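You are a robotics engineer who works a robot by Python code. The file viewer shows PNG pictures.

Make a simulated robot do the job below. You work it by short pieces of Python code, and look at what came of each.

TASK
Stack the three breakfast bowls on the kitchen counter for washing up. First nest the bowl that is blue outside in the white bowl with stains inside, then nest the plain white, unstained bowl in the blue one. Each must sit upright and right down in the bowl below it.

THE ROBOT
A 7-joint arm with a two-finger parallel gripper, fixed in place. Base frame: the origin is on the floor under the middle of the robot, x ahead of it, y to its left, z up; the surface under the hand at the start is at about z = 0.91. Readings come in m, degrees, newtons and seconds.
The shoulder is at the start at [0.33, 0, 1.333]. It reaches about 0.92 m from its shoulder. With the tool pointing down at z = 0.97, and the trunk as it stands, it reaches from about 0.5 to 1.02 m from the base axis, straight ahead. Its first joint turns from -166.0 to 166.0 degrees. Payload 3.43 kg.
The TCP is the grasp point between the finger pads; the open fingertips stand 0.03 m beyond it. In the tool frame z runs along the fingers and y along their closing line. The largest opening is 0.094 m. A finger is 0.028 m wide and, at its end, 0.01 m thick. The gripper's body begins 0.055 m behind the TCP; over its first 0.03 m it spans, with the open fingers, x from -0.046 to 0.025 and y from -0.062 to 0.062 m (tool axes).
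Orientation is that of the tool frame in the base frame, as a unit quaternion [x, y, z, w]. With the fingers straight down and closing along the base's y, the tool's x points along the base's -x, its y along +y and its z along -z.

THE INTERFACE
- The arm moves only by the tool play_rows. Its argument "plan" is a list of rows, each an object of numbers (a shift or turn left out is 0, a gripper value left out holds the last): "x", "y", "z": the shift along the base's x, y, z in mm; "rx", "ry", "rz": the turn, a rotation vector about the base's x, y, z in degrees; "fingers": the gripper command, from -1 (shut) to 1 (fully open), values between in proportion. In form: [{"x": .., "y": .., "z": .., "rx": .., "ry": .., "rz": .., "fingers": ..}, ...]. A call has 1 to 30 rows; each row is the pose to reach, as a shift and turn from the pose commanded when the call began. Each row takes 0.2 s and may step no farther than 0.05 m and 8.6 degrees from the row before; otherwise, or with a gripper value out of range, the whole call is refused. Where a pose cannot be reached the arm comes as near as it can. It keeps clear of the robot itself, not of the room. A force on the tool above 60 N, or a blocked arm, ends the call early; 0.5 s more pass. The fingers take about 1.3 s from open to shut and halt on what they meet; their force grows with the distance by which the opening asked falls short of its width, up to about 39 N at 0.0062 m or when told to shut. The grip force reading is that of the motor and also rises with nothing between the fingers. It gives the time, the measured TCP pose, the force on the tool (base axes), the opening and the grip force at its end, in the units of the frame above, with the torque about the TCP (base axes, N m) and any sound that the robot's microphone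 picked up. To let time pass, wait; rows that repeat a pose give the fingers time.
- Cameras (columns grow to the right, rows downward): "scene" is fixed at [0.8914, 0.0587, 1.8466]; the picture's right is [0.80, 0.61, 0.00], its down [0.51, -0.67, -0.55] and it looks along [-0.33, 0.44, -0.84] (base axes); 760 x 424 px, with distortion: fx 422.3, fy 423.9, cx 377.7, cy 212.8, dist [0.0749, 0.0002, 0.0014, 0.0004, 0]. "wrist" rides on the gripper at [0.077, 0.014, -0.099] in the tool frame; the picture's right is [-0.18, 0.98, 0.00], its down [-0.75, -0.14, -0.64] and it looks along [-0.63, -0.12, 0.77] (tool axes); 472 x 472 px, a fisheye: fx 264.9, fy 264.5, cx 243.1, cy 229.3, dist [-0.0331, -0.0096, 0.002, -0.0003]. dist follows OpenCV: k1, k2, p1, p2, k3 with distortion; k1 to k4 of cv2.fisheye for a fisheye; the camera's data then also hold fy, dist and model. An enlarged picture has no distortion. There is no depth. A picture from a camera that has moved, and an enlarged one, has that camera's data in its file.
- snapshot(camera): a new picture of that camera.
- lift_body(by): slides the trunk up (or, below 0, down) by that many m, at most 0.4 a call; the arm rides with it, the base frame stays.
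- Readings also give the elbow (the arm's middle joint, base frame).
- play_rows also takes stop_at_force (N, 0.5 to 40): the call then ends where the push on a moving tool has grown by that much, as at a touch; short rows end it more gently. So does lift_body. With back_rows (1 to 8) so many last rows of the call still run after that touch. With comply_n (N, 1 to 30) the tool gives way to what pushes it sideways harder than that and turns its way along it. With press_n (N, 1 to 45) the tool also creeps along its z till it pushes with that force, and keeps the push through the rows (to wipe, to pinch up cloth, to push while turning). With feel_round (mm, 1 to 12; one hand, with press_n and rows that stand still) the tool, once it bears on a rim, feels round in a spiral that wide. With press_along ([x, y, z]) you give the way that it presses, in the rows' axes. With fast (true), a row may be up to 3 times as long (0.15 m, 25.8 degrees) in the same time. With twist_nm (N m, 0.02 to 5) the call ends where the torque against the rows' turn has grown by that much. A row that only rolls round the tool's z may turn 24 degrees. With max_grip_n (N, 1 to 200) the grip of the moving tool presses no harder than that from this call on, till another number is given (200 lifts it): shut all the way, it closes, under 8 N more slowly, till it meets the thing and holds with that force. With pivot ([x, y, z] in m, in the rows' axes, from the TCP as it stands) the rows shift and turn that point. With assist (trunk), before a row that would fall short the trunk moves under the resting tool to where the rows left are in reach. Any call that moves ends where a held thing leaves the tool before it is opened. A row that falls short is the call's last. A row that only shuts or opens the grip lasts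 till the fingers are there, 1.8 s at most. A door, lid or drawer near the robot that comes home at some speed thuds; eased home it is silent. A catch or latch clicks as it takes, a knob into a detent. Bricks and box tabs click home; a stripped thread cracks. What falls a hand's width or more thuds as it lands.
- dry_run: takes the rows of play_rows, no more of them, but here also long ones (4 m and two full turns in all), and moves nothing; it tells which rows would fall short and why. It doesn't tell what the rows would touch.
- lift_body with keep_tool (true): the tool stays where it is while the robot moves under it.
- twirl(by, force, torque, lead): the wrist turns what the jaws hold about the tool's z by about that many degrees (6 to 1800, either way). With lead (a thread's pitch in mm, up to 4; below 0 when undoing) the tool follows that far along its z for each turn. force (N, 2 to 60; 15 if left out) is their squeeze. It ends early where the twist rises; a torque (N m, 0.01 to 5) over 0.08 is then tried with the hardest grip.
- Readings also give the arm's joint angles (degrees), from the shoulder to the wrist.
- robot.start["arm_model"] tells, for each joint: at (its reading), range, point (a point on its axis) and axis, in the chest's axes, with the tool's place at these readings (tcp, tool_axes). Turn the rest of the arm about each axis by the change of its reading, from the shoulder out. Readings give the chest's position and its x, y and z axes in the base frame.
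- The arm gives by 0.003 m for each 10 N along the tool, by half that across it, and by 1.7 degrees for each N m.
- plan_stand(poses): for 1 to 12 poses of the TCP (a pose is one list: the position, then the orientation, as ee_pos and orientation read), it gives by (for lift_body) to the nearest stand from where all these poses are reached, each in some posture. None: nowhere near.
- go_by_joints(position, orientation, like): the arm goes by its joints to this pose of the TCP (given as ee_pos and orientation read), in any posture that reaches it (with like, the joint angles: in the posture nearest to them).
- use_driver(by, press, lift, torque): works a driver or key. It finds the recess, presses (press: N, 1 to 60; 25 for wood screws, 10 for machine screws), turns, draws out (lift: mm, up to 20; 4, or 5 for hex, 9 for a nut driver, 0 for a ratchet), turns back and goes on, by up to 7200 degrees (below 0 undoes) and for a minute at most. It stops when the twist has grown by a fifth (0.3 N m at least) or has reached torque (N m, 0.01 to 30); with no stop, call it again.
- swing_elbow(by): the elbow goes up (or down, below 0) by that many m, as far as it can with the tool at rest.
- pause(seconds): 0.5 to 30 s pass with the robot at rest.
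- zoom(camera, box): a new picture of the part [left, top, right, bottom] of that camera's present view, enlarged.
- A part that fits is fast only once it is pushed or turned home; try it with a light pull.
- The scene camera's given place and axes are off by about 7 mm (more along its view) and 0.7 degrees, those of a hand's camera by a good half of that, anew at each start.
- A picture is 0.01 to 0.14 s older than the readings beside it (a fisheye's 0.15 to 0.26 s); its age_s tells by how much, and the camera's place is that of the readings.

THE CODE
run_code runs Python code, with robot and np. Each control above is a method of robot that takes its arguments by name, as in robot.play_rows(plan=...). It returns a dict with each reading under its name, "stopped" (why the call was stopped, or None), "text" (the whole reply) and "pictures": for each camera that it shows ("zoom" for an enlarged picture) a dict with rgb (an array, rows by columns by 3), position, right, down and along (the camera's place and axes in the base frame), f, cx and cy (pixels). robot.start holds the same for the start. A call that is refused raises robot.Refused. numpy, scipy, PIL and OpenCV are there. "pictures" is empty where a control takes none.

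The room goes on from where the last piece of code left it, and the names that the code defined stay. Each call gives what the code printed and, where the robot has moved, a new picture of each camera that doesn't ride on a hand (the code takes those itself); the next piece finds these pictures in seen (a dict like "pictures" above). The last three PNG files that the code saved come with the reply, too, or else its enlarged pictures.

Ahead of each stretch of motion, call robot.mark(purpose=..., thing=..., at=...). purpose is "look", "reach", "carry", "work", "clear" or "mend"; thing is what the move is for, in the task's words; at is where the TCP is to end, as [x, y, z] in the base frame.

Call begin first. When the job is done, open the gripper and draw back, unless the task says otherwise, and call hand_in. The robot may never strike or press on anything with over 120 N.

Request:
begin()

```text
The code runs in /workdir/runs/start0.
time_s: 0.0
ee_pos: [0.3934, 0.5256, 1.242]
orientation: [0.0, 1.0, 0.0, 0.0]
ft_force: [0.5, -1.1, 0.4]
moment: [0.0, 0.0, 0.0]
finger_gap: 0.0941
finger_force: 0.0
joint angles: [-122.8, 85.7, 65.2, 81.0, -81.3, -113.6, 44.6]
elbow: [0.1576, 0.3316, 1.3225]
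trunk travel left (down, up): [-0.528, 0.082]
chest position: [0.3295, 0.0006, 1.3317]
chest axes: [[1.0, 0.0, -0.0001], [0.0, 1.0, -0.0002], [0.0001, 0.0002, 1.0]]
at 0 s; pictures: scene
```

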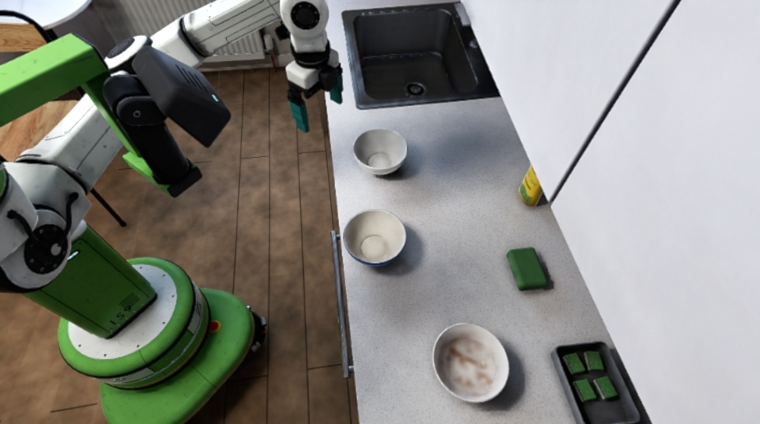

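```python
from PIL import Image
import cv2
print({k:v for k,v in robot.start.items() if k not in('pictures',)})
p=robot.start['pictures']['scene']
print({k:v for k,v in p.items() if k!='rgb'})
Z={}
for n,b in dict(w=[335,110,425,200],b=[330,190,420,280],s=[420,313,520,413]).items():
    r=robot.zoom(camera='scene',box=b)
    Z[n]=r['pictures']['zoom']
    print({k:v for k,v in Z[n].items() if k!='rgb'},Z[n]['rgb'].shape)
    Image.fromarray(Z[n]['rgb']).save(n+'.png')
```

```text
{'stopped': None, 'text': 'time_s: 0.0\nee_pos: [0.3934, 0.5256, 1.242]\norientation: [0.0, 1.0, 0.0, 0.0]\nft_force: [0.5, -1.1, 0.4]\nmoment: [0.0, 0.0, 0.0]\nfinger_gap: 0.0941\nfinger_force: 0.0\njoint angles: [-122.8, 85.7, 65.2, 81.0, -81.3, -113.6, 44.6]\nelbow: [0.1576, 0.3316, 1.3225]\ntrunk travel left (down, up): [-0.528, 0.082]\nchest position: [0.3295, 0.0006, 1.3317]\nchest axes: [[1.0, 0.0, -0.0001], [0.0, 1.0, -0.0002], [0.0001, 0.0002, 1.0]]', 'time_s': 0.0, 'ee_pos': [0.3934, 0.5256, 1.242], 'orientation': [0.0, 1.0, 0.0, 0.0], 'ft_force': [0.5, -1.1, 0.4], 'moment': [0.0, 0.0, 0.0], 'finger_gap': 0.0941, 'finger_force': 0.0, 'joint angles': [-122.8, 85.7, 65.2, 81.0, -81.3, -113.6, 44.6], 'elbow': [0.1576, 0.3316, 1.3225], 'trunk travel left (down, up)': [-0.528, 0.082], 'chest position': [0.3295, 0.0006, 1.3317], 'chest axes': [[1.0, 0.0, -0.0001], [0.0, 1.0, -0.0002], [0.0001, 0.0002, 1.0]], 'arm_model': {'at': [-122.82, 85.74, 65.21, 81.0, -81.32, -113.64, 44.6], 'range': [[-164.0, 164.0], [-66.0, 124.0], [-147.0, 147.0], [2.0, 147.0], [-164.0, 164.0], [-115.0, 115.0], [-172.0, 172.0]], 'point': [[-0.0001, -0.0003, 0.1002], [-0.0001, -0.0002, 0.0002], [-0.0602, 0.093, -0.008], [-0.1726, 0.3301, -0.0116], [-0.1284, 0.4258, 0.0255], [0.0629, 0.5236, 0.1154], [0.063, 0.5236,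 0.0454]], 'axis': [[0.0001, 0.0002, -1.0], [0.8404, 0.542, 0.0001], [-0.5405, 0.8381, -0.0741], [0.389, 0.1708, -0.9053], [0.6522, 0.6429, 0.4016], [0.7018, -0.7123, 0.0005], [0.0009, 0.0002, -1.0]], 'slides': [False, False, False, False, False, False, False], 'tcp': [0.0631, 0.5237, -0.0896], 'tool_axes': [[-1.0, 0.0005, -0.0009], [0.0005, 1.0, 0.0002], [0.0009, 0.0002, -1.0]]}}
{'position': array([0.8914, 0.0587, 1.8466]), 'right': array([0.7959, 0.6054, 0.    ]), 'down': array([ 0.5062, -0.6655, -0.5485]), 'along': array([-0.3321,  0.4366, -0.8361]), 'f': 422.3, 'cx': 377.7, 'cy': 212.8, 'fy': 423.9, 'dist': array([0.0749, 0.0002, 0.0014, 0.0004, 0.    ]), 'model': 'radial', 'age_s': 0.115}
{'position': array([0.8914, 0.0587, 1.8466]), 'right': array([0.7959, 0.6054, 0.    ]), 'down': array([ 0.5062, -0.6655, -0.5485]), 'along': array([-0.3321,  0.4366, -0.8361]), 'f': 1993.6, 'cx': 369.0, 'cy': 481.6, 'age_s': 0.115} (422, 760, 3)
{'position': array([0.8914, 0.0587, 1.8466]), 'right': array([0.7959, 0.6054, 0.    ]), 'down': array([ 0.5062, -0.6655, -0.5485]), 'along': array([-0.3321,  0.4366, -0.8361]), 'f': 1988.3, 'cx': 392.6, 'cy': 106.9, 'age_s': 0.115} (422, 760, 3)
{'position': array([0.8914, 0.0587, 1.8466]), 'right': array([0.7959, 0.6054, 0.    ]), 'down': array([ 0.5062, -0.6655, -0.5485]), 'along': array([-0.3321,  0.4366, -0.8361]), 'f': 1828.2, 'cx': -13.8, 'cy': -426.1, 'age_s': 0.115} (422, 760, 3)
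at 0 s; pictures: w.png, b.png, s.png
```

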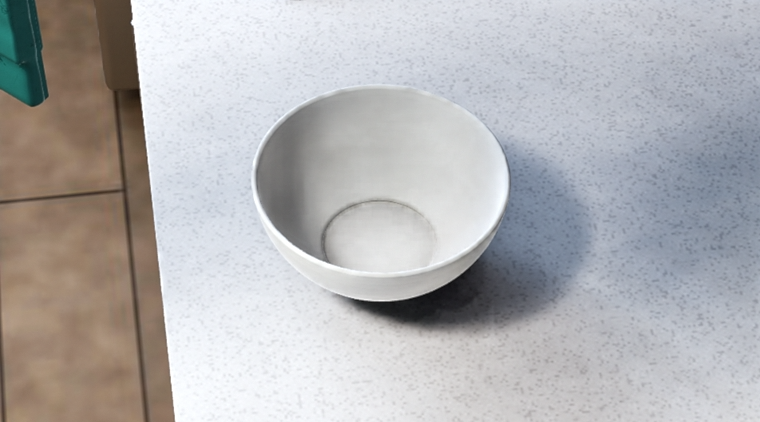

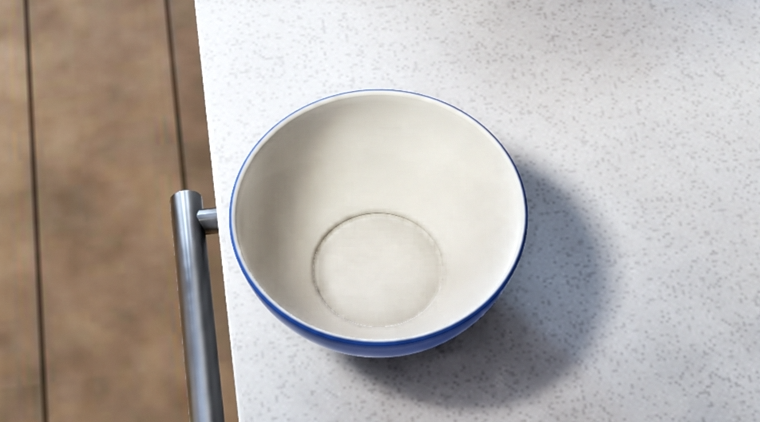

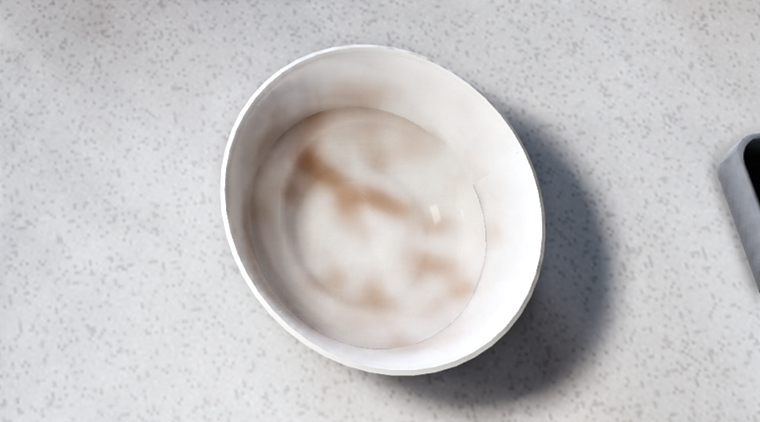

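```python
r=robot.snapshot(camera='wrist')
W0=r['pictures']['wrist']
print({k:v for k,v in W0.items() if k!='rgb'})
Image.fromarray(W0['rgb']).resize((944,944),Image.LANCZOS).save('w0.png')
def ray(p,u,v):
    u=np.atleast_1d(u).astype(float);v=np.atleast_1d(v).astype(float)
    pts=np.stack([u,v],1).reshape(-1,1,2)
    K=np.array([[p['f'],0,p['cx']],[0,p.get('fy',p['f']),p['cy']],[0,0,1]])
    if 'dist' in p:
        if len(p['dist'])==4: n=cv2.fisheye.undistortPoints(pts,K,np.array(p['dist']))
        else: n=cv2.undistortPoints(pts,K,np.array(p['dist']))
        n=n.reshape(-1,2)
    else: n=np.stack([(u-p['cx'])/p['f'],(v-p['cy'])/p['f']],1)
    d=n[:,:1]*p['right']+n[:,1:]*p['down']+p['along']
    return d/np.linalg.norm(d,axis=1)[:,None]
def onz(p,u,v,z):
    d=ray(p,u,v);t=(z-p['position'][2])/d[:,2]
    return p['position']+d*t[:,None]
def proj(p,X):
    X=np.atleast_2d(X)-p['position']
    c=np.stack([X@p['right'],X@p['down'],X@p['along']],1)
    K=np.array([[p['f'],0,p['cx']],[0,p.get('fy',p['f']),p['cy']],[0,0,1]])
    if 'dist' in p:
        if len(p['dist'])==4: q,_=cv2.fisheye.projectPoints(c.reshape(-1,1,3),np.zeros(3),np.zeros(3),K,np.array(p['dist']))
        else: q,_=cv2.projectPoints(c.reshape(-1,1,3),np.zeros(3),np.zeros(3),K,np.array(p['dist']))
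        return q.reshape(-1,2)
    return c[:,:2]/c[:,2:]*p['f']+[p['cx'],p['cy']]
rim=dict(w=[(252,185),(275,128),(320,96),(380,85),(440,97),(490,130),(510,180),(498,225),(450,262),(380,276),(320,264),(272,230)],
b=[(230,215),(250,155),(300,109),(378,89),(450,105),(505,150),(527,215),(505,285),(450,329),(378,343),(305,326),(250,280)],
s=[(221,190),(240,115),(290,64),(360,44),(440,64),(510,128),(545,230),(525,312),(470,360),(405,375),(320,354),(250,284)])
def fitc(P):
    A=np.c_[2*P[:,:2],np.ones(len(P))];s=np.linalg.lstsq(A,(P[:,:2]**2).sum(1),rcond=None)[0]
    r=np.sqrt(s[2]+s[0]**2+s[1]**2);return s[:2],r,np.std(np.linalg.norm(P[:,:2]-s[:2],axis=1))
for n in rim:
    a=np.array(rim[n])
    for z in(.95,.97,.99):
        print(n,z,fitc(onz(Z[n],a[:,0],a[:,1],z)))
```

```text
{'position': array([0.3151, 0.5385, 1.339 ]), 'right': array([0.1848, 0.9828, 0.0017]), 'down': array([ 0.7525, -0.1426,  0.6431]), 'along': array([ 0.6322, -0.1175, -0.7658]), 'f': 264.9, 'cx': 243.1, 'cy': 229.3, 'fy': 264.5, 'dist': array([-0.0331, -0.0096,  0.002 , -0.0003]), 'model': 'fisheye', 'age_s': 0.242}
w 0.95 (array([0.40970218, 0.7044578 ]), np.float64(0.07633143749174467), np.float64(0.0007063785254172286))
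w 0.97 (array([0.42044717, 0.69005321]), np.float64(0.07462875095389866), np.float64(0.0006906216990639511))
w 0.99 (array([0.43119215, 0.67564862]), np.float64(0.07292606441605187), np.float64(0.0006748648727106754))
b 0.95 (array([0.56909193, 0.47074836]), np.float64(0.07689767532188424), np.float64(0.00044766189726028123))
b 0.97 (array([0.57628149, 0.461557  ]), np.float64(0.07518235800487044), np.float64(0.00043767613109341023))
b 0.99 (array([0.58347105, 0.45236565]), np.float64(0.07346704068784746), np.float64(0.0004276903649265573))
s 0.95 (array([0.9039317, 0.3552948]), np.float64(0.07695800953835137), np.float64(0.0006388845166480962))
s 0.97 (array([0.90365217, 0.34867881]), np.float64(0.07524134637666462), np.float64(0.0006246332448066976))
s 0.99 (array([0.90337263, 0.34206282]), np.float64(0.07352468321498543), np.float64(0.0006103819729653792))
at 0 s; pictures: w0.png
```

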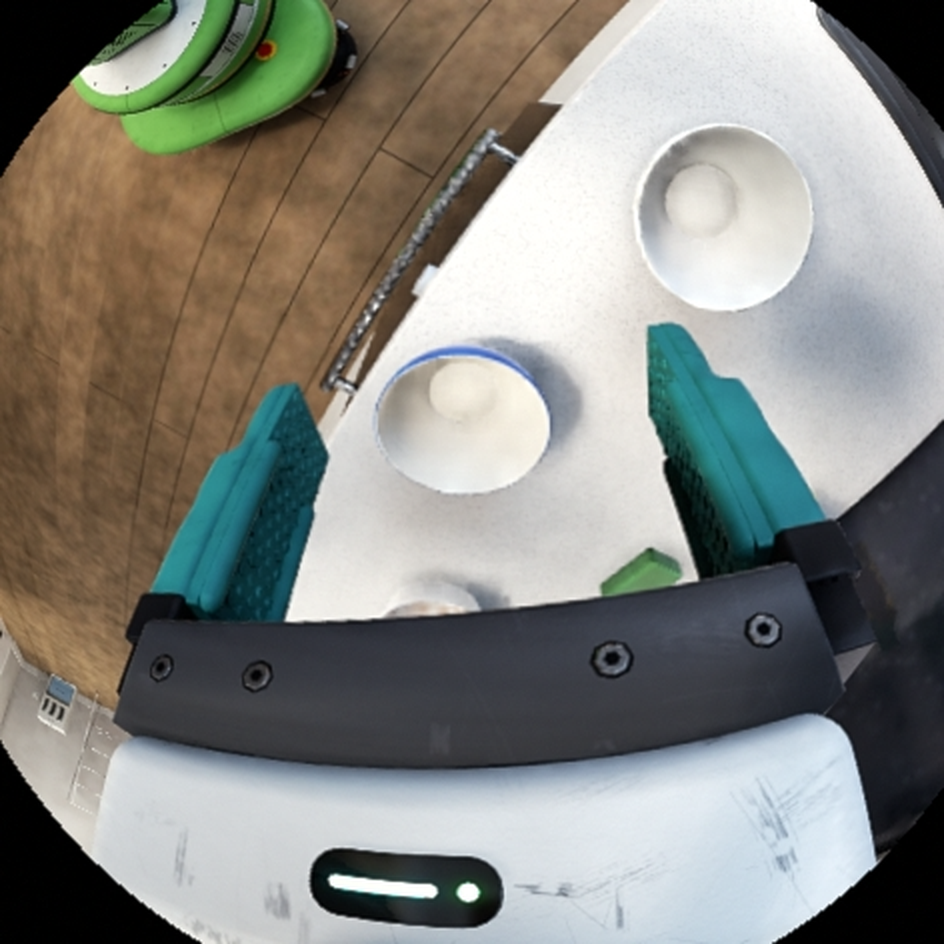

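```python
ZW={}
for n,b in dict(w=[305,52,417,164],b=[177,155,287,265]).items():
    r=robot.zoom(camera='wrist',box=b)
    ZW[n]=r['pictures']['zoom']
    print({k:v for k,v in ZW[n].items() if k!='rgb'},ZW[n]['rgb'].shape)
    Image.fromarray(ZW[n]['rgb']).resize((944,944),Image.LANCZOS).save(n+'2.png')
```

```text
{'position': array([0.3151, 0.5385, 1.339 ]), 'right': array([0.1848, 0.9828, 0.0017]), 'down': array([ 0.7525, -0.1426,  0.6431]), 'along': array([ 0.6322, -0.1175, -0.7658]), 'f': 591.4, 'cx': -142.3, 'cy': 624.3, 'age_s': 0.242} (472, 472, 3)
{'position': array([0.3151, 0.5385, 1.339 ]), 'right': array([0.1848, 0.9828, 0.0017]), 'down': array([ 0.7525, -0.1426,  0.6431]), 'along': array([ 0.6322, -0.1175, -0.7658]), 'f': 1082.6, 'cx': 285.0, 'cy': 320.9, 'age_s': 0.242} (472, 472, 3)
at 0 s; pictures: w2.png, b2.png
```

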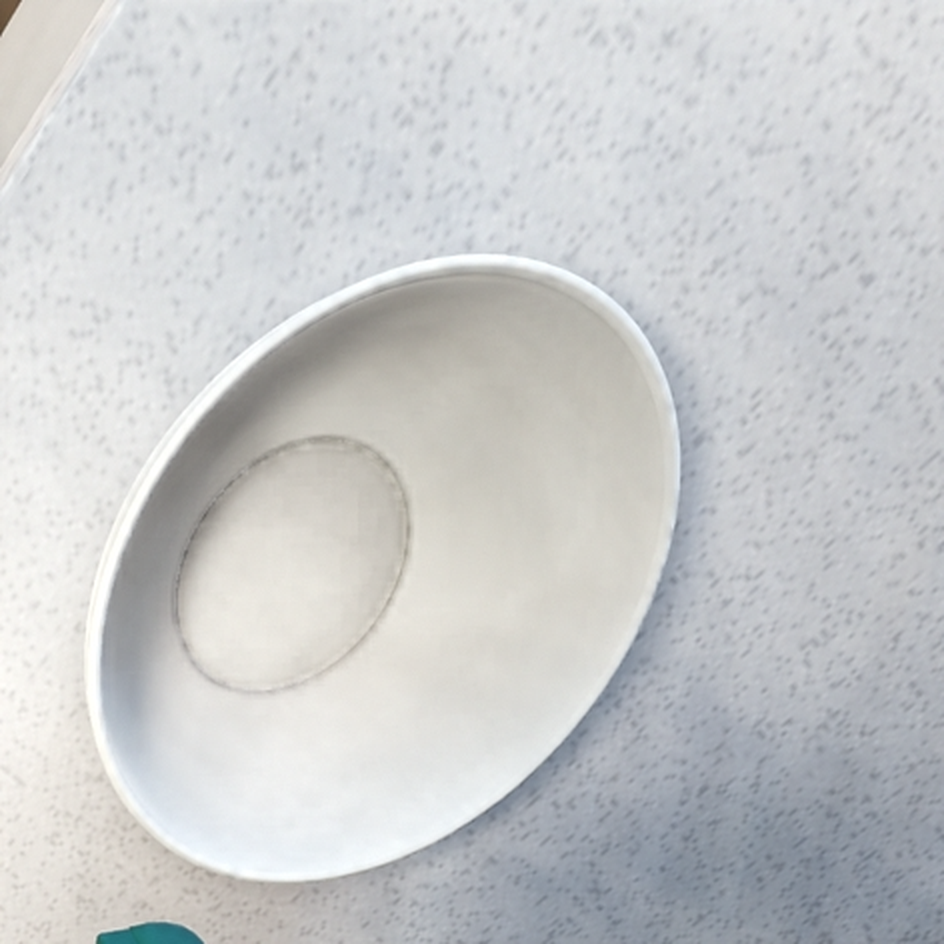

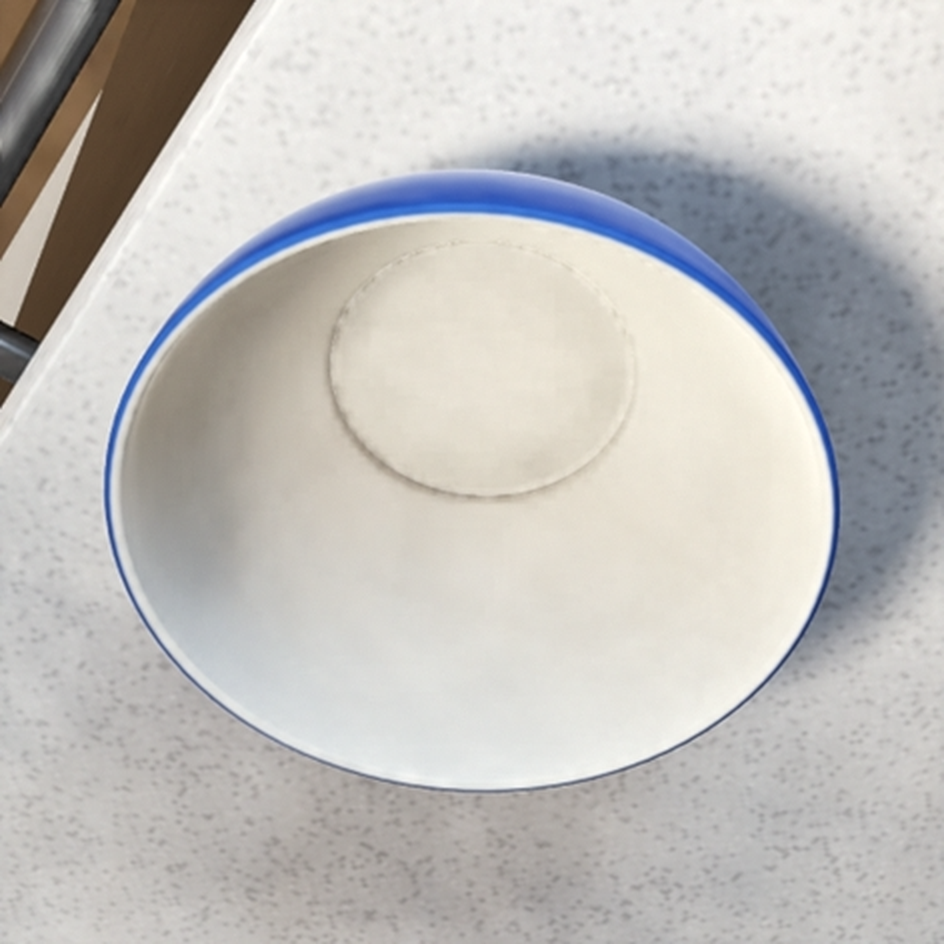

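```python
rw=dict(w=[(86,660),(110,545),(180,420),(300,311),(400,266),(490,254),(590,283),(660,367),(681,470),(655,590),(570,735),(440,840),(290,882),(180,855),(110,770)],
b=[(105,485),(135,380),(220,277),(340,219),(470,203),(600,223),(720,286),(810,398),(840,510),(805,635),(700,740),(500,794),(330,768),(200,690),(130,585)])
botw=dict(w=[(175,600),(205,515),(260,459),(325,436),(385,461),(410,530),(385,605),(330,665),(255,692),(200,668)],
b=[(331,370),(365,288),(480,242),(590,280),(635,370),(595,455),(490,497),(380,462)])
bots=dict(w=[(322,243),(338,213),(378,200),(418,212),(437,240)],b=[(313,270),(330,231),(376,212),(425,232),(443,272),(425,309),(378,326),(332,309)],
s=[(250,205),(275,143),(350,106),(420,127),(470,180),(486,245),(460,315),(385,348),(310,320),(265,265)])
for n in rw:
  for nm,A,B,zs in(('rim',rw,rim,np.arange(.96,1.021,.01)),('bot',botw,bots,np.arange(.89,.951,.01))):
    a=(np.array(A[n])+.5)/2-.5; b=np.array(B[n])
    for z in zs:
        c1,r1,e1=fitc(onz(ZW[n],a[:,0],a[:,1],z));c2,r2,e2=fitc(onz(Z[n],b[:,0],b[:,1],z))
        print(n,nm,round(z,3),c1.round(4),round(r1,4),round(e1,4),'|',c2.round(4),round(r2,4),(c1-c2).round(4))
b=np.array(bots['s'])
for z in(.91,.92,.93,.94):print(z,fitc(onz(Z['s'],b[:,0],b[:,1],z)))
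S0=robot.start['pictures']['scene']
print(onz(S0,[325,357,500,620,530,525,553],[90,420,98,360,205,270,350],.91))
```

```text
w rim 0.96 [0.428  0.7097] 0.08 0.0006 | [0.4151 0.6973] 0.0755 [0.013  0.0125]
w rim 0.97 [0.4251 0.7052] 0.0779 0.0006 | [0.4204 0.6901] 0.0746 [0.0046 0.0152]
w rim 0.98 [0.4221 0.7007] 0.0758 0.0005 | [0.4258 0.6829] 0.0738 [-0.0037  0.0179]
w rim 0.99 [0.4191 0.6962] 0.0736 0.0005 | [0.4312 0.6756] 0.0729 [-0.0121  0.0205]
w rim 1.0 [0.4161 0.6917] 0.0715 0.0005 | [0.4366 0.6684] 0.0721 [-0.0204  0.0232]
w rim 1.01 [0.4131 0.6871] 0.0694 0.0005 | [0.4419 0.6612] 0.0712 [-0.0288  0.0259]
w rim 1.02 [0.4102 0.6826] 0.0673 0.0005 | [0.4473 0.654 ] 0.0704 [-0.0371  0.0286]
w bot 0.89 [0.4304 0.7134] 0.0372 0.0003 | [0.4093 0.7031] 0.0359 [0.021  0.0103]
w bot 0.9 [0.4278 0.7095] 0.0364 0.0003 | [0.4144 0.6964] 0.0355 [0.0134 0.0131]
w bot 0.91 [0.4252 0.7056] 0.0356 0.0003 | [0.4194 0.6896] 0.0351 [0.0058 0.0159]
w bot 0.92 [0.4227 0.7017] 0.0348 0.0003 | [0.4245 0.6829] 0.0348 [-0.0018  0.0188]
w bot 0.93 [0.4201 0.6978] 0.0339 0.0003 | [0.4295 0.6762] 0.0344 [-0.0094  0.0216]
w bot 0.94 [0.4175 0.6939] 0.0331 0.0003 | [0.4345 0.6694] 0.034 [-0.017   0.0245]
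w bot 0.95 [0.415 0.69 ] 0.0323 0.0003 | [0.4396 0.6627] 0.0336 [-0.0246  0.0273]
b rim 0.96 [0.5928 0.4657] 0.08 0.0005 | [0.5727 0.4662] 0.076 [ 0.0201 -0.0005]
b rim 0.97 [0.5855 0.4676] 0.0779 0.0005 | [0.5763 0.4616] 0.0752 [0.0092 0.006 ]
b rim 0.98 [0.5781 0.4695] 0.0758 0.0005 | [0.5799 0.457 ] 0.0743 [-0.0017  0.0125]
b rim 0.99 [0.5708 0.4714] 0.0737 0.0005 | [0.5835 0.4524] 0.0735 [-0.0127  0.0191]
b rim 1.0 [0.5635 0.4733] 0.0716 0.0005 | [0.5871 0.4478] 0.0726 [-0.0236  0.0256]
b rim 1.01 [0.5562 0.4753] 0.0695 0.0004 | [0.5907 0.4432] 0.0718 [-0.0345  0.0321]
b rim 1.02 [0.5488 0.4772] 0.0674 0.0004 | [0.5943 0.4386] 0.0709 [-0.0454  0.0386]
b bot 0.89 [0.5976 0.4643] 0.0371 0.0003 | [0.5689 0.4694] 0.0353 [ 0.0287 -0.0051]
b bot 0.9 [0.5913 0.466 ] 0.0362 0.0003 | [0.5723 0.4651] 0.0349 [0.019  0.0009]
b bot 0.91 [0.585  0.4676] 0.0354 0.0002 | [0.5756 0.4608] 0.0346 [0.0094 0.0068]
b bot 0.92 [0.5787 0.4693] 0.0346 0.0002 | [0.579  0.4565] 0.0342 [-0.0003  0.0128]
b bot 0.93 [0.5724 0.4709] 0.0337 0.0002 | [0.5824 0.4522] 0.0338 [-0.01    0.0187]
b bot 0.94 [0.5661 0.4726] 0.0329 0.0002 | [0.5858 0.4479] 0.0335 [-0.0196  0.0247]
b bot 0.95 [0.5598 0.4742] 0.0321 0.0002 | [0.5891 0.4436] 0.0331 [-0.0293  0.0306]
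0.91 (array([0.90399941, 0.35592676]), np.float64(0.05780957035456894), np.float64(0.000731023030039804))
0.92 (array([0.90386488, 0.3527533 ]), np.float64(0.057192342398618964), np.float64(0.0007232179581837243))
0.93 (array([0.90373036, 0.34957983]), np.float64(0.05657511444266901), np.float64(0.0007154128863276572))
0.94 (array([0.90359584, 0.34640637]), np.float64(0.055957886486710275), np.float64(0.0007076078144715849))
[[0.09507059 0.82266836 0.91      ]
 [0.78254064 0.13395215 0.91      ]
 [0.56536278 1.13031806 0.91      ]
 [1.14822515 0.56311974 0.91      ]
 [0.82653407 0.81276444 0.91      ]
 [0.90165013 0.6322213  0.91      ]
 [1.03205272 0.49645315 0.91      ]]
at 0 s; pictures: none, as the robot has not moved
```

```python
r=robot.zoom(camera='scene',box=[270,50,360,140]);ZG=r['pictures']['zoom']
im=cv2.resize(ZG['rgb'],None,fx=2,fy=2,interpolation=cv2.INTER_CUBIC)
tcp=np.array(robot.start['ee_pos'])
tips=np.array([tcp+[sx*.014,sy*yy,-.03] for sx in(-1,1) for sy in(-1,1) for yy in(.047,.057)])
for q in proj(ZG,tips): cv2.circle(im,tuple(((q+.5)*2).astype(int)),3,(255,0,0),-1)
print(np.c_[tips-tcp,(proj(ZG,tips)+.5)*2])
Image.fromarray(im).save('g.png')
r=robot.zoom(camera='wrist',box=[90,100,390,400]);ZG2=r['pictures']['zoom']
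im=cv2.resize(ZG2['rgb'],None,fx=2,fy=2,interpolation=cv2.INTER_CUBIC)
for q in proj(ZG2,tips): cv2.circle(im,tuple(((q+.5)*2).astype(int)),3,(255,0,0),-1)
print((proj(ZG2,tips)+.5)*2)
Image.fromarray(im).save('g2.png')
```

```text
[[-1.40000000e-02 -4.70000000e-02 -3.00000000e-02  6.56598156e+02
   6.63844312e+02]
 [-1.40000000e-02 -5.70000000e-02 -3.00000000e-02  6.25475187e+02
   6.89953471e+02]
 [-1.40000000e-02  4.70000000e-02 -3.00000000e-02  9.34792975e+02
   4.30465778e+02]
 [-1.40000000e-02  5.70000000e-02 -3.00000000e-02  9.62942214e+02
   4.06851290e+02]
 [ 1.40000000e-02 -4.70000000e-02 -3.00000000e-02  7.51592764e+02
   7.19764111e+02]
 [ 1.40000000e-02 -5.70000000e-02 -3.00000000e-02  7.20613816e+02
   7.46432775e+02]
 [ 1.40000000e-02  4.70000000e-02 -3.00000000e-02  1.02835508e+03
   4.81509373e+02]
 [ 1.40000000e-02  5.70000000e-02 -3.00000000e-02  1.05634483e+03
   4.57414001e+02]]
[[295.94906386 286.26075434]
 [258.1858484  292.76404477]
 [683.31892022 219.55089796]
 [728.32263753 211.80070401]
 [335.24049861 372.79567978]
 [301.27593193 377.9755991 ]
 [680.2422057  320.17963954]
 [719.92604412 314.12747691]]
at 0 s; pictures: g.png, g2.png
```

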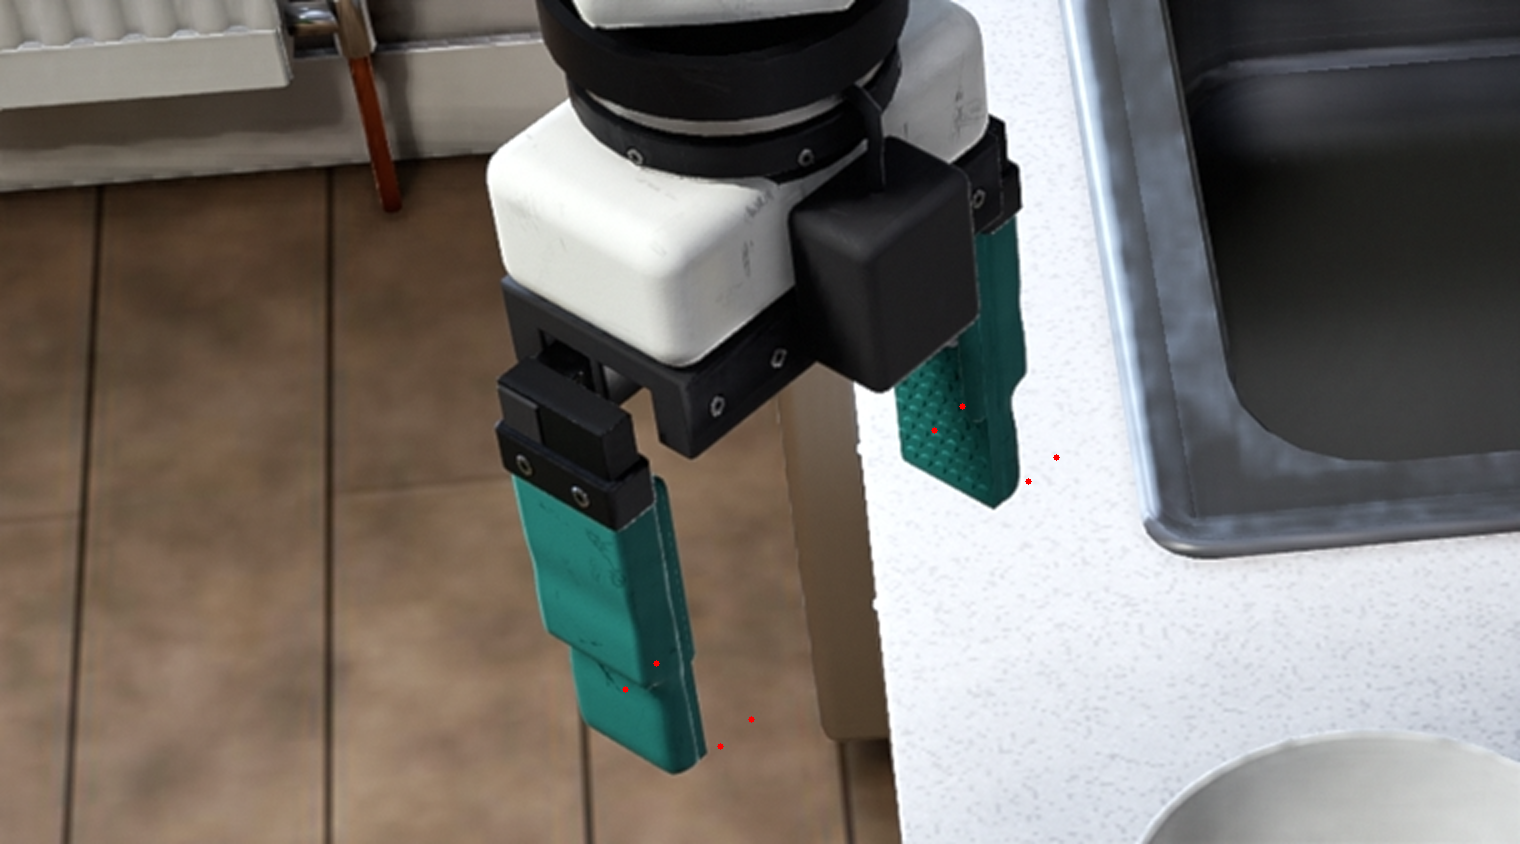

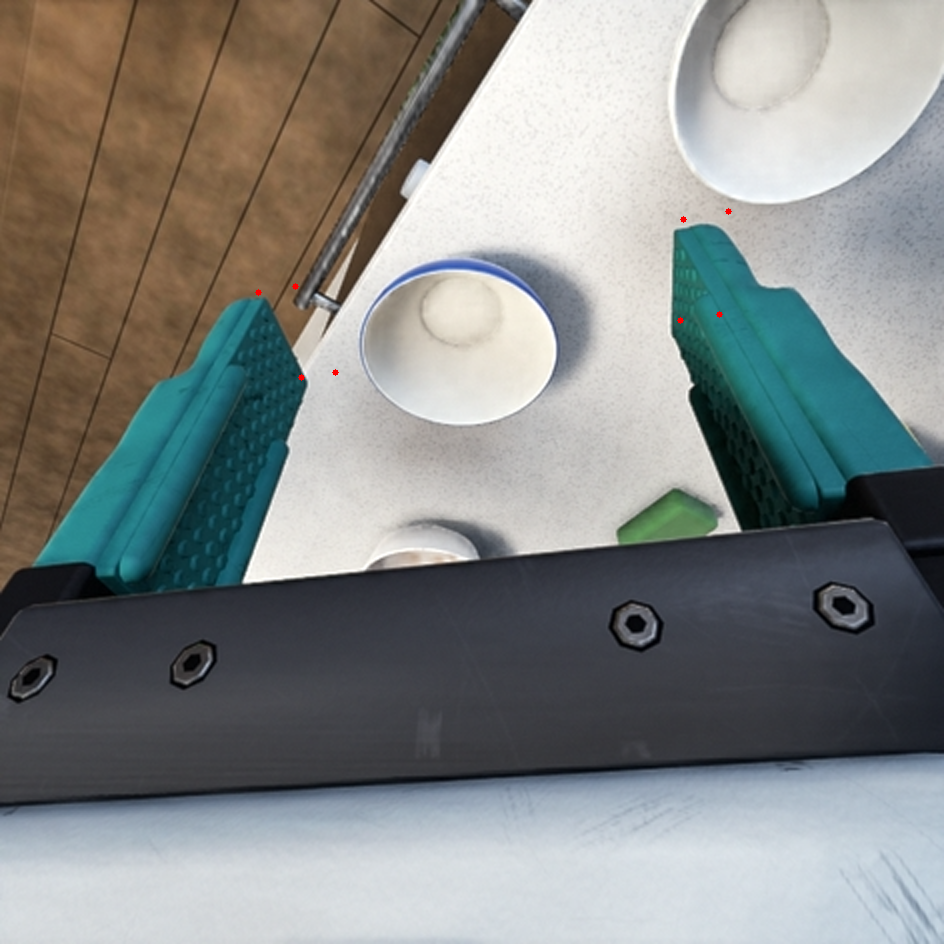

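```python
Z6={}
for n,b in dict(w=[350,122,412,184],b=[342,205,408,271],s=[428,320,514,406]).items():
    r=robot.zoom(camera='scene',box=b)
    Z6[n]=r['pictures']['zoom']
    im=cv2.resize(Z6[n]['rgb'][:,150:610],None,fx=2.5,fy=2.5,interpolation=cv2.INTER_CUBIC)
    Image.fromarray(im).save(n+'.png')
```

```text
at 0 s; pictures: w.png, b.png, s.png
```

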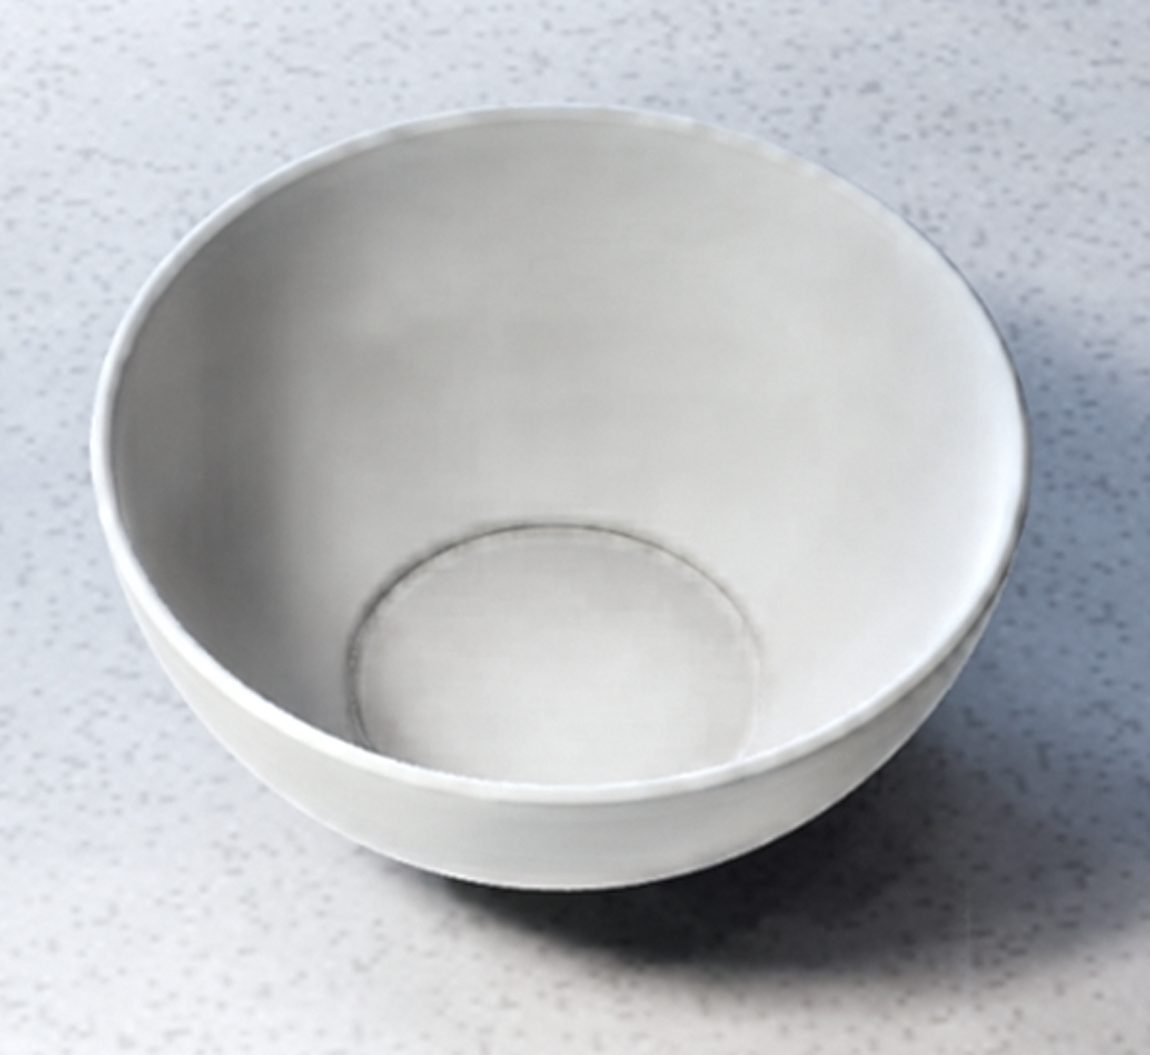

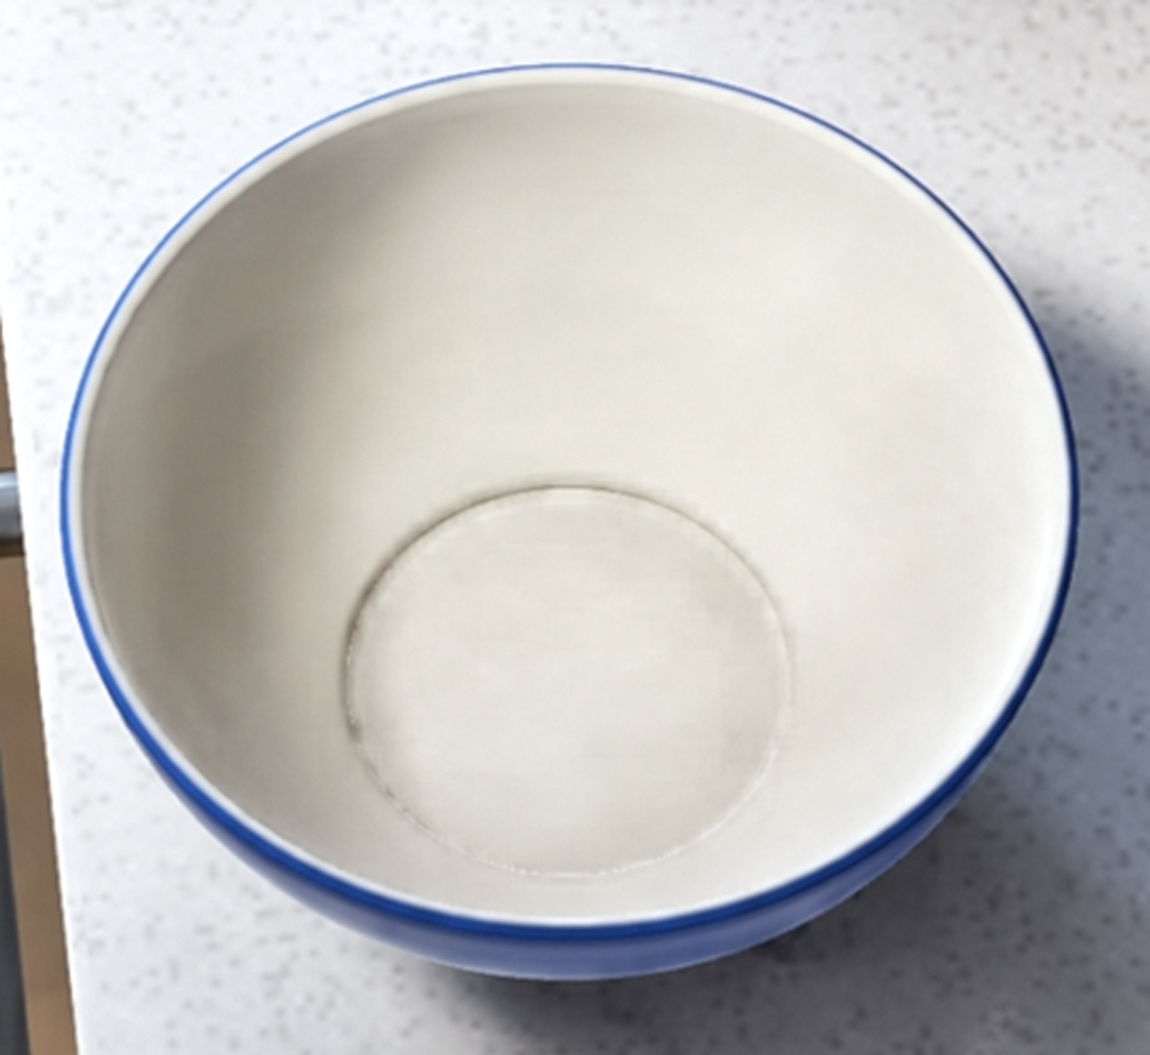

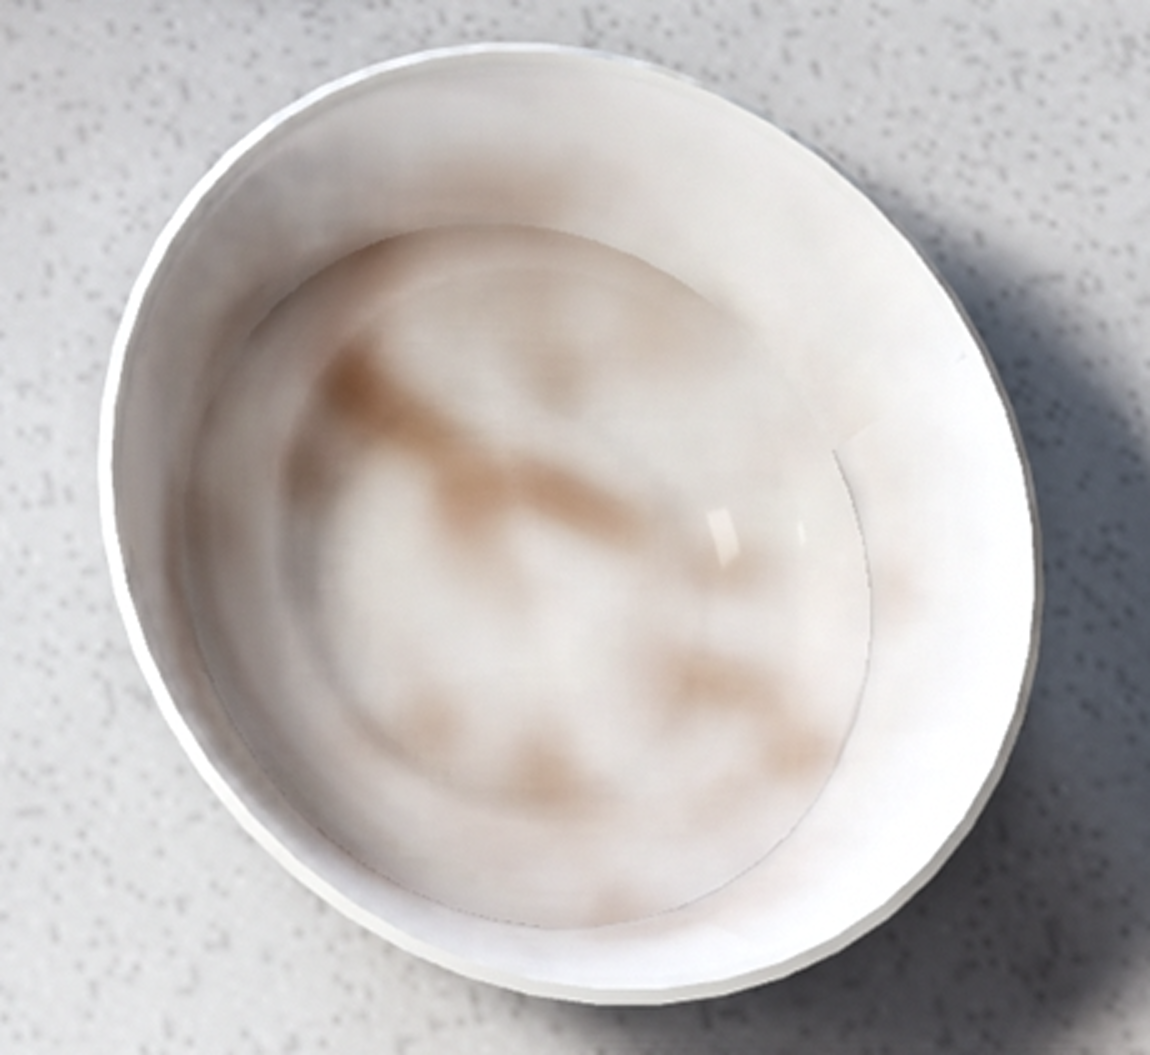

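```python
from scipy.spatial.transform import Rotation as Rot
from scipy.optimize import least_squares
def c6(a): a=(np.array(a,float)+.5)/2.5-.5; a[:,0]+=150; return a
def c2(a): return (np.array(a,float)+.5)/2-.5
rim6=dict(w=c6([(91,450),(115,335),(190,235),(300,159),(430,116),(560,103),(700,121),(830,172),(940,250),(1008,355),(1030,460),(1005,580),(920,688),(780,765),(560,804),(380,773),(230,695),(130,580)]),
b=c6([(61,500),(85,360),(160,238),(280,139),(430,80),(570,63),(720,82),(870,145),(990,250),(1058,370),(1079,500),(1050,645),(960,785),(800,895),(570,940),(350,898),(190,790),(90,645)]),
s=c6([(99,460),(125,300),(200,180),(330,82),(510,42),(680,74),(830,168),(960,305),(1026,470),(1036,590),(1005,745),(920,878),(790,958),(630,990),(460,955),(300,865),(185,745),(120,600)]))
sil=dict(w=c6([(130,610),(160,663),(200,720),(250,772),(310,820),(380,855),(460,880),(560,891),(660,880),(740,857),(820,815),(890,755),(945,690),(990,615)]),
b=c6([(200,812),(260,872),(330,918),(400,952),(480,973),(570,981),(660,974),(750,948),(840,905),(915,845),(970,780)]))
R0=Rot.from_quat(robot.start['orientation']).as_matrix()
for p in (ZW['w'],ZW['b'],ZG2,W0): p['R']=R0
def corr(p,x):
    q=dict(p)
    if 'R' in p: dp=p['R']@x[6:9]; dr=p['R']@x[9:12]
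    else: dp=x[0:3]; dr=x[3:6]
    M=Rot.from_rotvec(dr).as_matrix()
    q['position']=p['position']+dp
    for k in('right','down','along'): q[k]=M@p[k]
    return q
# circle obs: (pic, pts, bowl, kind)
OBS=[]
for n in 'wb':
    OBS+=[(Z6[n],rim6[n],n,'rim'),(Z[n],np.array(bots[n],float),n,'bot'),(ZW[n],c2(rw[n]),n,'rim'),(ZW[n],c2(botw[n]),n,'bot')]
# finger obs: pic, tcp,R,gap,[(sx,sy,u,v)]
FO=[(ZG,tcp,R0,.0941,[(-1,-1,706,755),(-1,1,995,508),(1,1,902,459)]),
    (ZG2,tcp,R0,.0941,[(1,-1,266,297),(-1,-1,306,382),(1,1,675,230),(-1,1,672,332)])]
idx=dict(w=14,b=19,s=24)
def res(x):
    out=[x[0:3]/.006,x[3:6]/np.radians(.5),x[6:9]/.003,x[9:12]/np.radians(.3),[(x[12]-.001)/.002,(x[13]-.03)/.0007]]
    for p,a,n,k in OBS:
        b=x[idx[n]:idx[n]+5]; q=corr(p,x)
        if k=='rim': z,r=b[2],b[3]
        else: z,r=b[2]-b[4],x[29]
        P=onz(q,a[:,0],a[:,1],z); out.append((np.linalg.norm(P[:,:2]-b[:2],axis=1)-r)/.001)
    for p,t,R,g,L in FO:
        q=corr(p,x)
        for sx,sy,u,v in L:
            X=t+R@np.array([sx*.0135,sy*(g/2+x[12]),x[13]]); uv=c2([(u,v)])[0]
            d=ray(q,*uv)[0]; w=X-q['position']; out.append((w-d*(w@d))/.001)
    out.append([(x[26]-.97)/.02,(x[28]-.04)/.1])
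    return np.concatenate(out)
OBS.append((Z6['s'],rim6['s'],'s','rim'))
x0=np.r_[np.zeros(12),.001,.03,.42,.70,.98,.075,.06,.58,.47,.98,.075,.06,.9,.35,.97,.075,.04,.035]
sol=least_squares(res,x0,x_scale=.01);X=sol.x
np.set_printoptions(precision=4,suppress=True,linewidth=150)
def show():
    sd=np.sqrt(np.diag(np.linalg.inv(sol.jac.T@sol.jac)))
    print('cost',sol.cost,'scene',X[:3],np.degrees(X[3:6]),'wrist',X[6:9],np.degrees(X[9:12]),X[12:14],X[29])
    for n in idx: print(n,X[idx[n]:idx[n]+5],sd[idx[n]:idx[n]+5])
show()
for n in 'wb':
    b=X[idx[n]:idx[n]+5];q=corr(Z6[n],X)
    print(n,[(d,round(1000*np.min(np.linalg.norm(onz(q,sil[n][:,0],sil[n][:,1],b[2]-d/1000)[:,:2]-b[:2],axis=1)),1)) for d in range(0,70,5)])
```

```text
cost 14.009211329708705 scene [ 0.0008 -0.0011 -0.001 ] [ 0.8048 -0.0978 -0.1913] wrist [-0.0008  0.0047  0.0041] [ 0.1501  0.1305 -0.1889] [0.0017 0.0298] 0.03471762042868861
w [0.4221 0.7057 0.9732 0.076  0.0585] [0.0011 0.0017 0.0025 0.0005 0.0009]
b [0.5796 0.4737 0.9736 0.0762 0.0593] [0.0015 0.0012 0.0022 0.0005 0.0008]
s [0.9057 0.361  0.9722 0.0749 0.04  ] [0.0034 0.0075 0.02   0.0018 0.1   ]
w [(0, np.float64(77.3)), (5, np.float64(75.7)), (10, np.float64(74.4)), (15, np.float64(73.2)), (20, np.float64(71.3)), (25, np.float64(69.4)), (30, np.float64(67.1)), (35, np.float64(64.7)), (40, np.float64(60.9)), (45, np.float64(57.0)), (50, np.float64(53.0)), (55, np.float64(48.9)), (60, np.float64(44.9)), (65, np.float64(40.8))]
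b [(0, np.float64(76.9)), (5, np.float64(75.4)), (10, np.float64(74.0)), (15, np.float64(72.4)), (20, np.float64(70.9)), (25, np.float64(69.5)), (30, np.float64(67.5)), (35, np.float64(65.2)), (40, np.float64(62.7)), (45, np.float64(60.2)), (50, np.float64(57.7)), (55, np.float64(55.2)), (60, np.float64(52.7)), (65, np.float64(50.2))]
at 0 s; pictures: none, as the robot has not moved
```

```python
def gR(az,tilt):
    i=np.array([np.cos(np.radians(az)),np.sin(np.radians(az)),0]);t=np.radians(tilt);up=np.array([0,0,1.])
    z=-np.cos(t)*up+np.sin(t)*i;y=np.cos(t)*i+np.sin(t)*up
    return np.stack([np.cross(y,z),y,z],1)
def gpose(c,az,tilt=15,depth=.014,rm=.0743):
    R=gR(az,tilt);i=np.array([np.cos(np.radians(az)),np.sin(np.radians(az)),0])
    return np.array(c[:3])-rm*i-(0.03-depth)*R[:,2],R
cmdP=tcp.copy();cmdR=R0.copy()
def row(P,R,f=None):
    d=(P-cmdP)*1000;rv=Rot.from_matrix(R@cmdR.T).as_rotvec(degrees=True)
    o=dict(zip(['x','y','z','rx','ry','rz'],[float(round(v,3)) for v in np.r_[d,rv]]))
    if f is not None:o['fingers']=float(f)
    return o
up=np.array([0,0,1.])
for az in (30,45,60,75):
    pb,R=gpose(X[19:22],az);ps,_=gpose(X[24:27]+[0,0,.015],az);pw,_=gpose(X[14:17],az)
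    L=[pb-.05*R[:,2],pb,pb+.1*up,ps+.09*up,ps,ps+.08*up,pw+.08*up,pw,pw+.12*up,ps+.1*up,ps+.015*up]
    print(az,robot.dry_run(plan=[row(p,R) for p in L])['text'])
```

```text
30 every row is in reach
45 every row is in reach
60 every row is in reach
75 every row is in reach
at 0 s; pictures: scene
```

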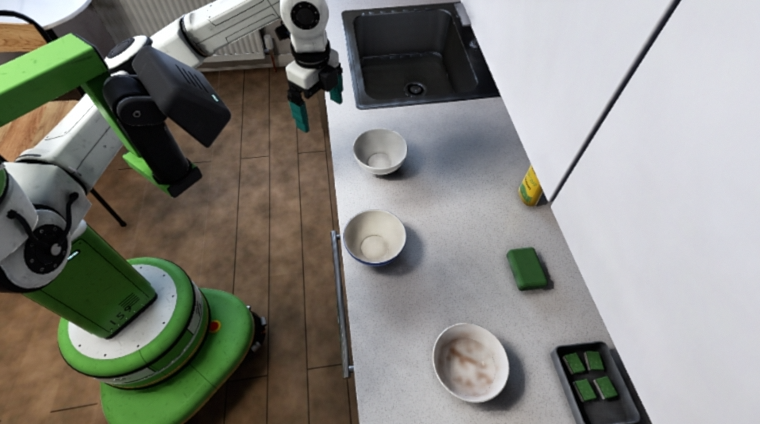

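```python
from math import comb
def bez(C,t):
    n=len(C)-1;return sum(comb(n,k)*((1-t)**(n-k)*t**k)[:,None]*np.array(C[k]) for k in range(n+1))
def path(C,R1=None,n=10,f=None):
    C=[cmdP]+list(C);R1=cmdR if R1 is None else R1
    P=bez(C,np.linspace(0,1,400));s=np.r_[0,np.cumsum(np.linalg.norm(np.diff(P,axis=0),axis=1))]
    rv=Rot.from_matrix(R1@cmdR.T).as_rotvec();rows=[]
    for k in range(1,n+1):
        e=(1-np.cos(np.pi*k/n))/2
        p=np.array([np.interp(e*s[-1],s,P[:,j]) for j in range(3)])
        rows.append(row(p,Rot.from_rotvec(rv*e).as_matrix()@cmdR,f))
    return rows
def play(rows,**kw):
    global cmdP,cmdR,last
    last=robot.play_rows(plan=rows,**kw);l=rows[-1]
    if last['stopped']:
        cmdP=np.array(last['ee_pos']);cmdR=Rot.from_quat(last['orientation']).as_matrix()
    else:
        cmdP=cmdP+np.array([l.get(k,0) for k in 'xyz'])/1000
        cmdR=Rot.from_rotvec([l.get(k,0) for k in('rx','ry','rz')],degrees=True).as_matrix()@cmdR
    print(last['text']);print('cmd',cmdP)
    return last
def wz(box,name):
    p=(robot.zoom(camera='wrist',box=box)['pictures']['zoom'] if box else robot.snapshot(camera='wrist')['pictures']['wrist'])
    p['R']=Rot.from_quat(last['orientation']).as_matrix();p['tcp']=np.array(last['ee_pos'])
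    Image.fromarray(cv2.resize(p['rgb'],None,fx=2,fy=2,interpolation=cv2.INTER_CUBIC)).save(name+'.png');return p
pb,RG=gpose(X[19:22],45)
pre=pb-.05*RG[:,2]
rows=path([pre-.09*RG[:,2],pre],RG,n=11,f=-.15)
print(robot.dry_run(plan=rows)['text'])
robot.mark(purpose='reach',thing='the bowl that is blue outside',at=pb.tolist())
play(rows)
W1=wz(None,'w1')
```

```text
every row is in reach
time_s: 2.6
ee_pos: [0.5155, 0.4078, 1.0373]
orientation: [0.38, 0.916, 0.121, 0.051]
ft_force: [-0.3, -0.3, 0.8]
moment: [-0.02, -0.03, -0.02]
finger_gap: 0.0398
finger_force: 0.1
joint angles: [-125.7, 74.8, 92.3, 110.9, -67.5, -80.1, 59.6]
elbow: [0.1512, 0.314, 1.2342]
joints allow a turn about the tool's z of: [120.0, -260.0]
trunk travel left (down, up): [-0.528, 0.082]
chest position: [0.3295, 0.0006, 1.3319]
chest axes: [[1.0, -0.0001, -0.0001], [0.0001, 1.0, -0.0002], [0.0001, 0.0002, 1.0]]
cmd [0.515  0.4091 1.0374]
at 3 s; pictures: scene, w1.png
```

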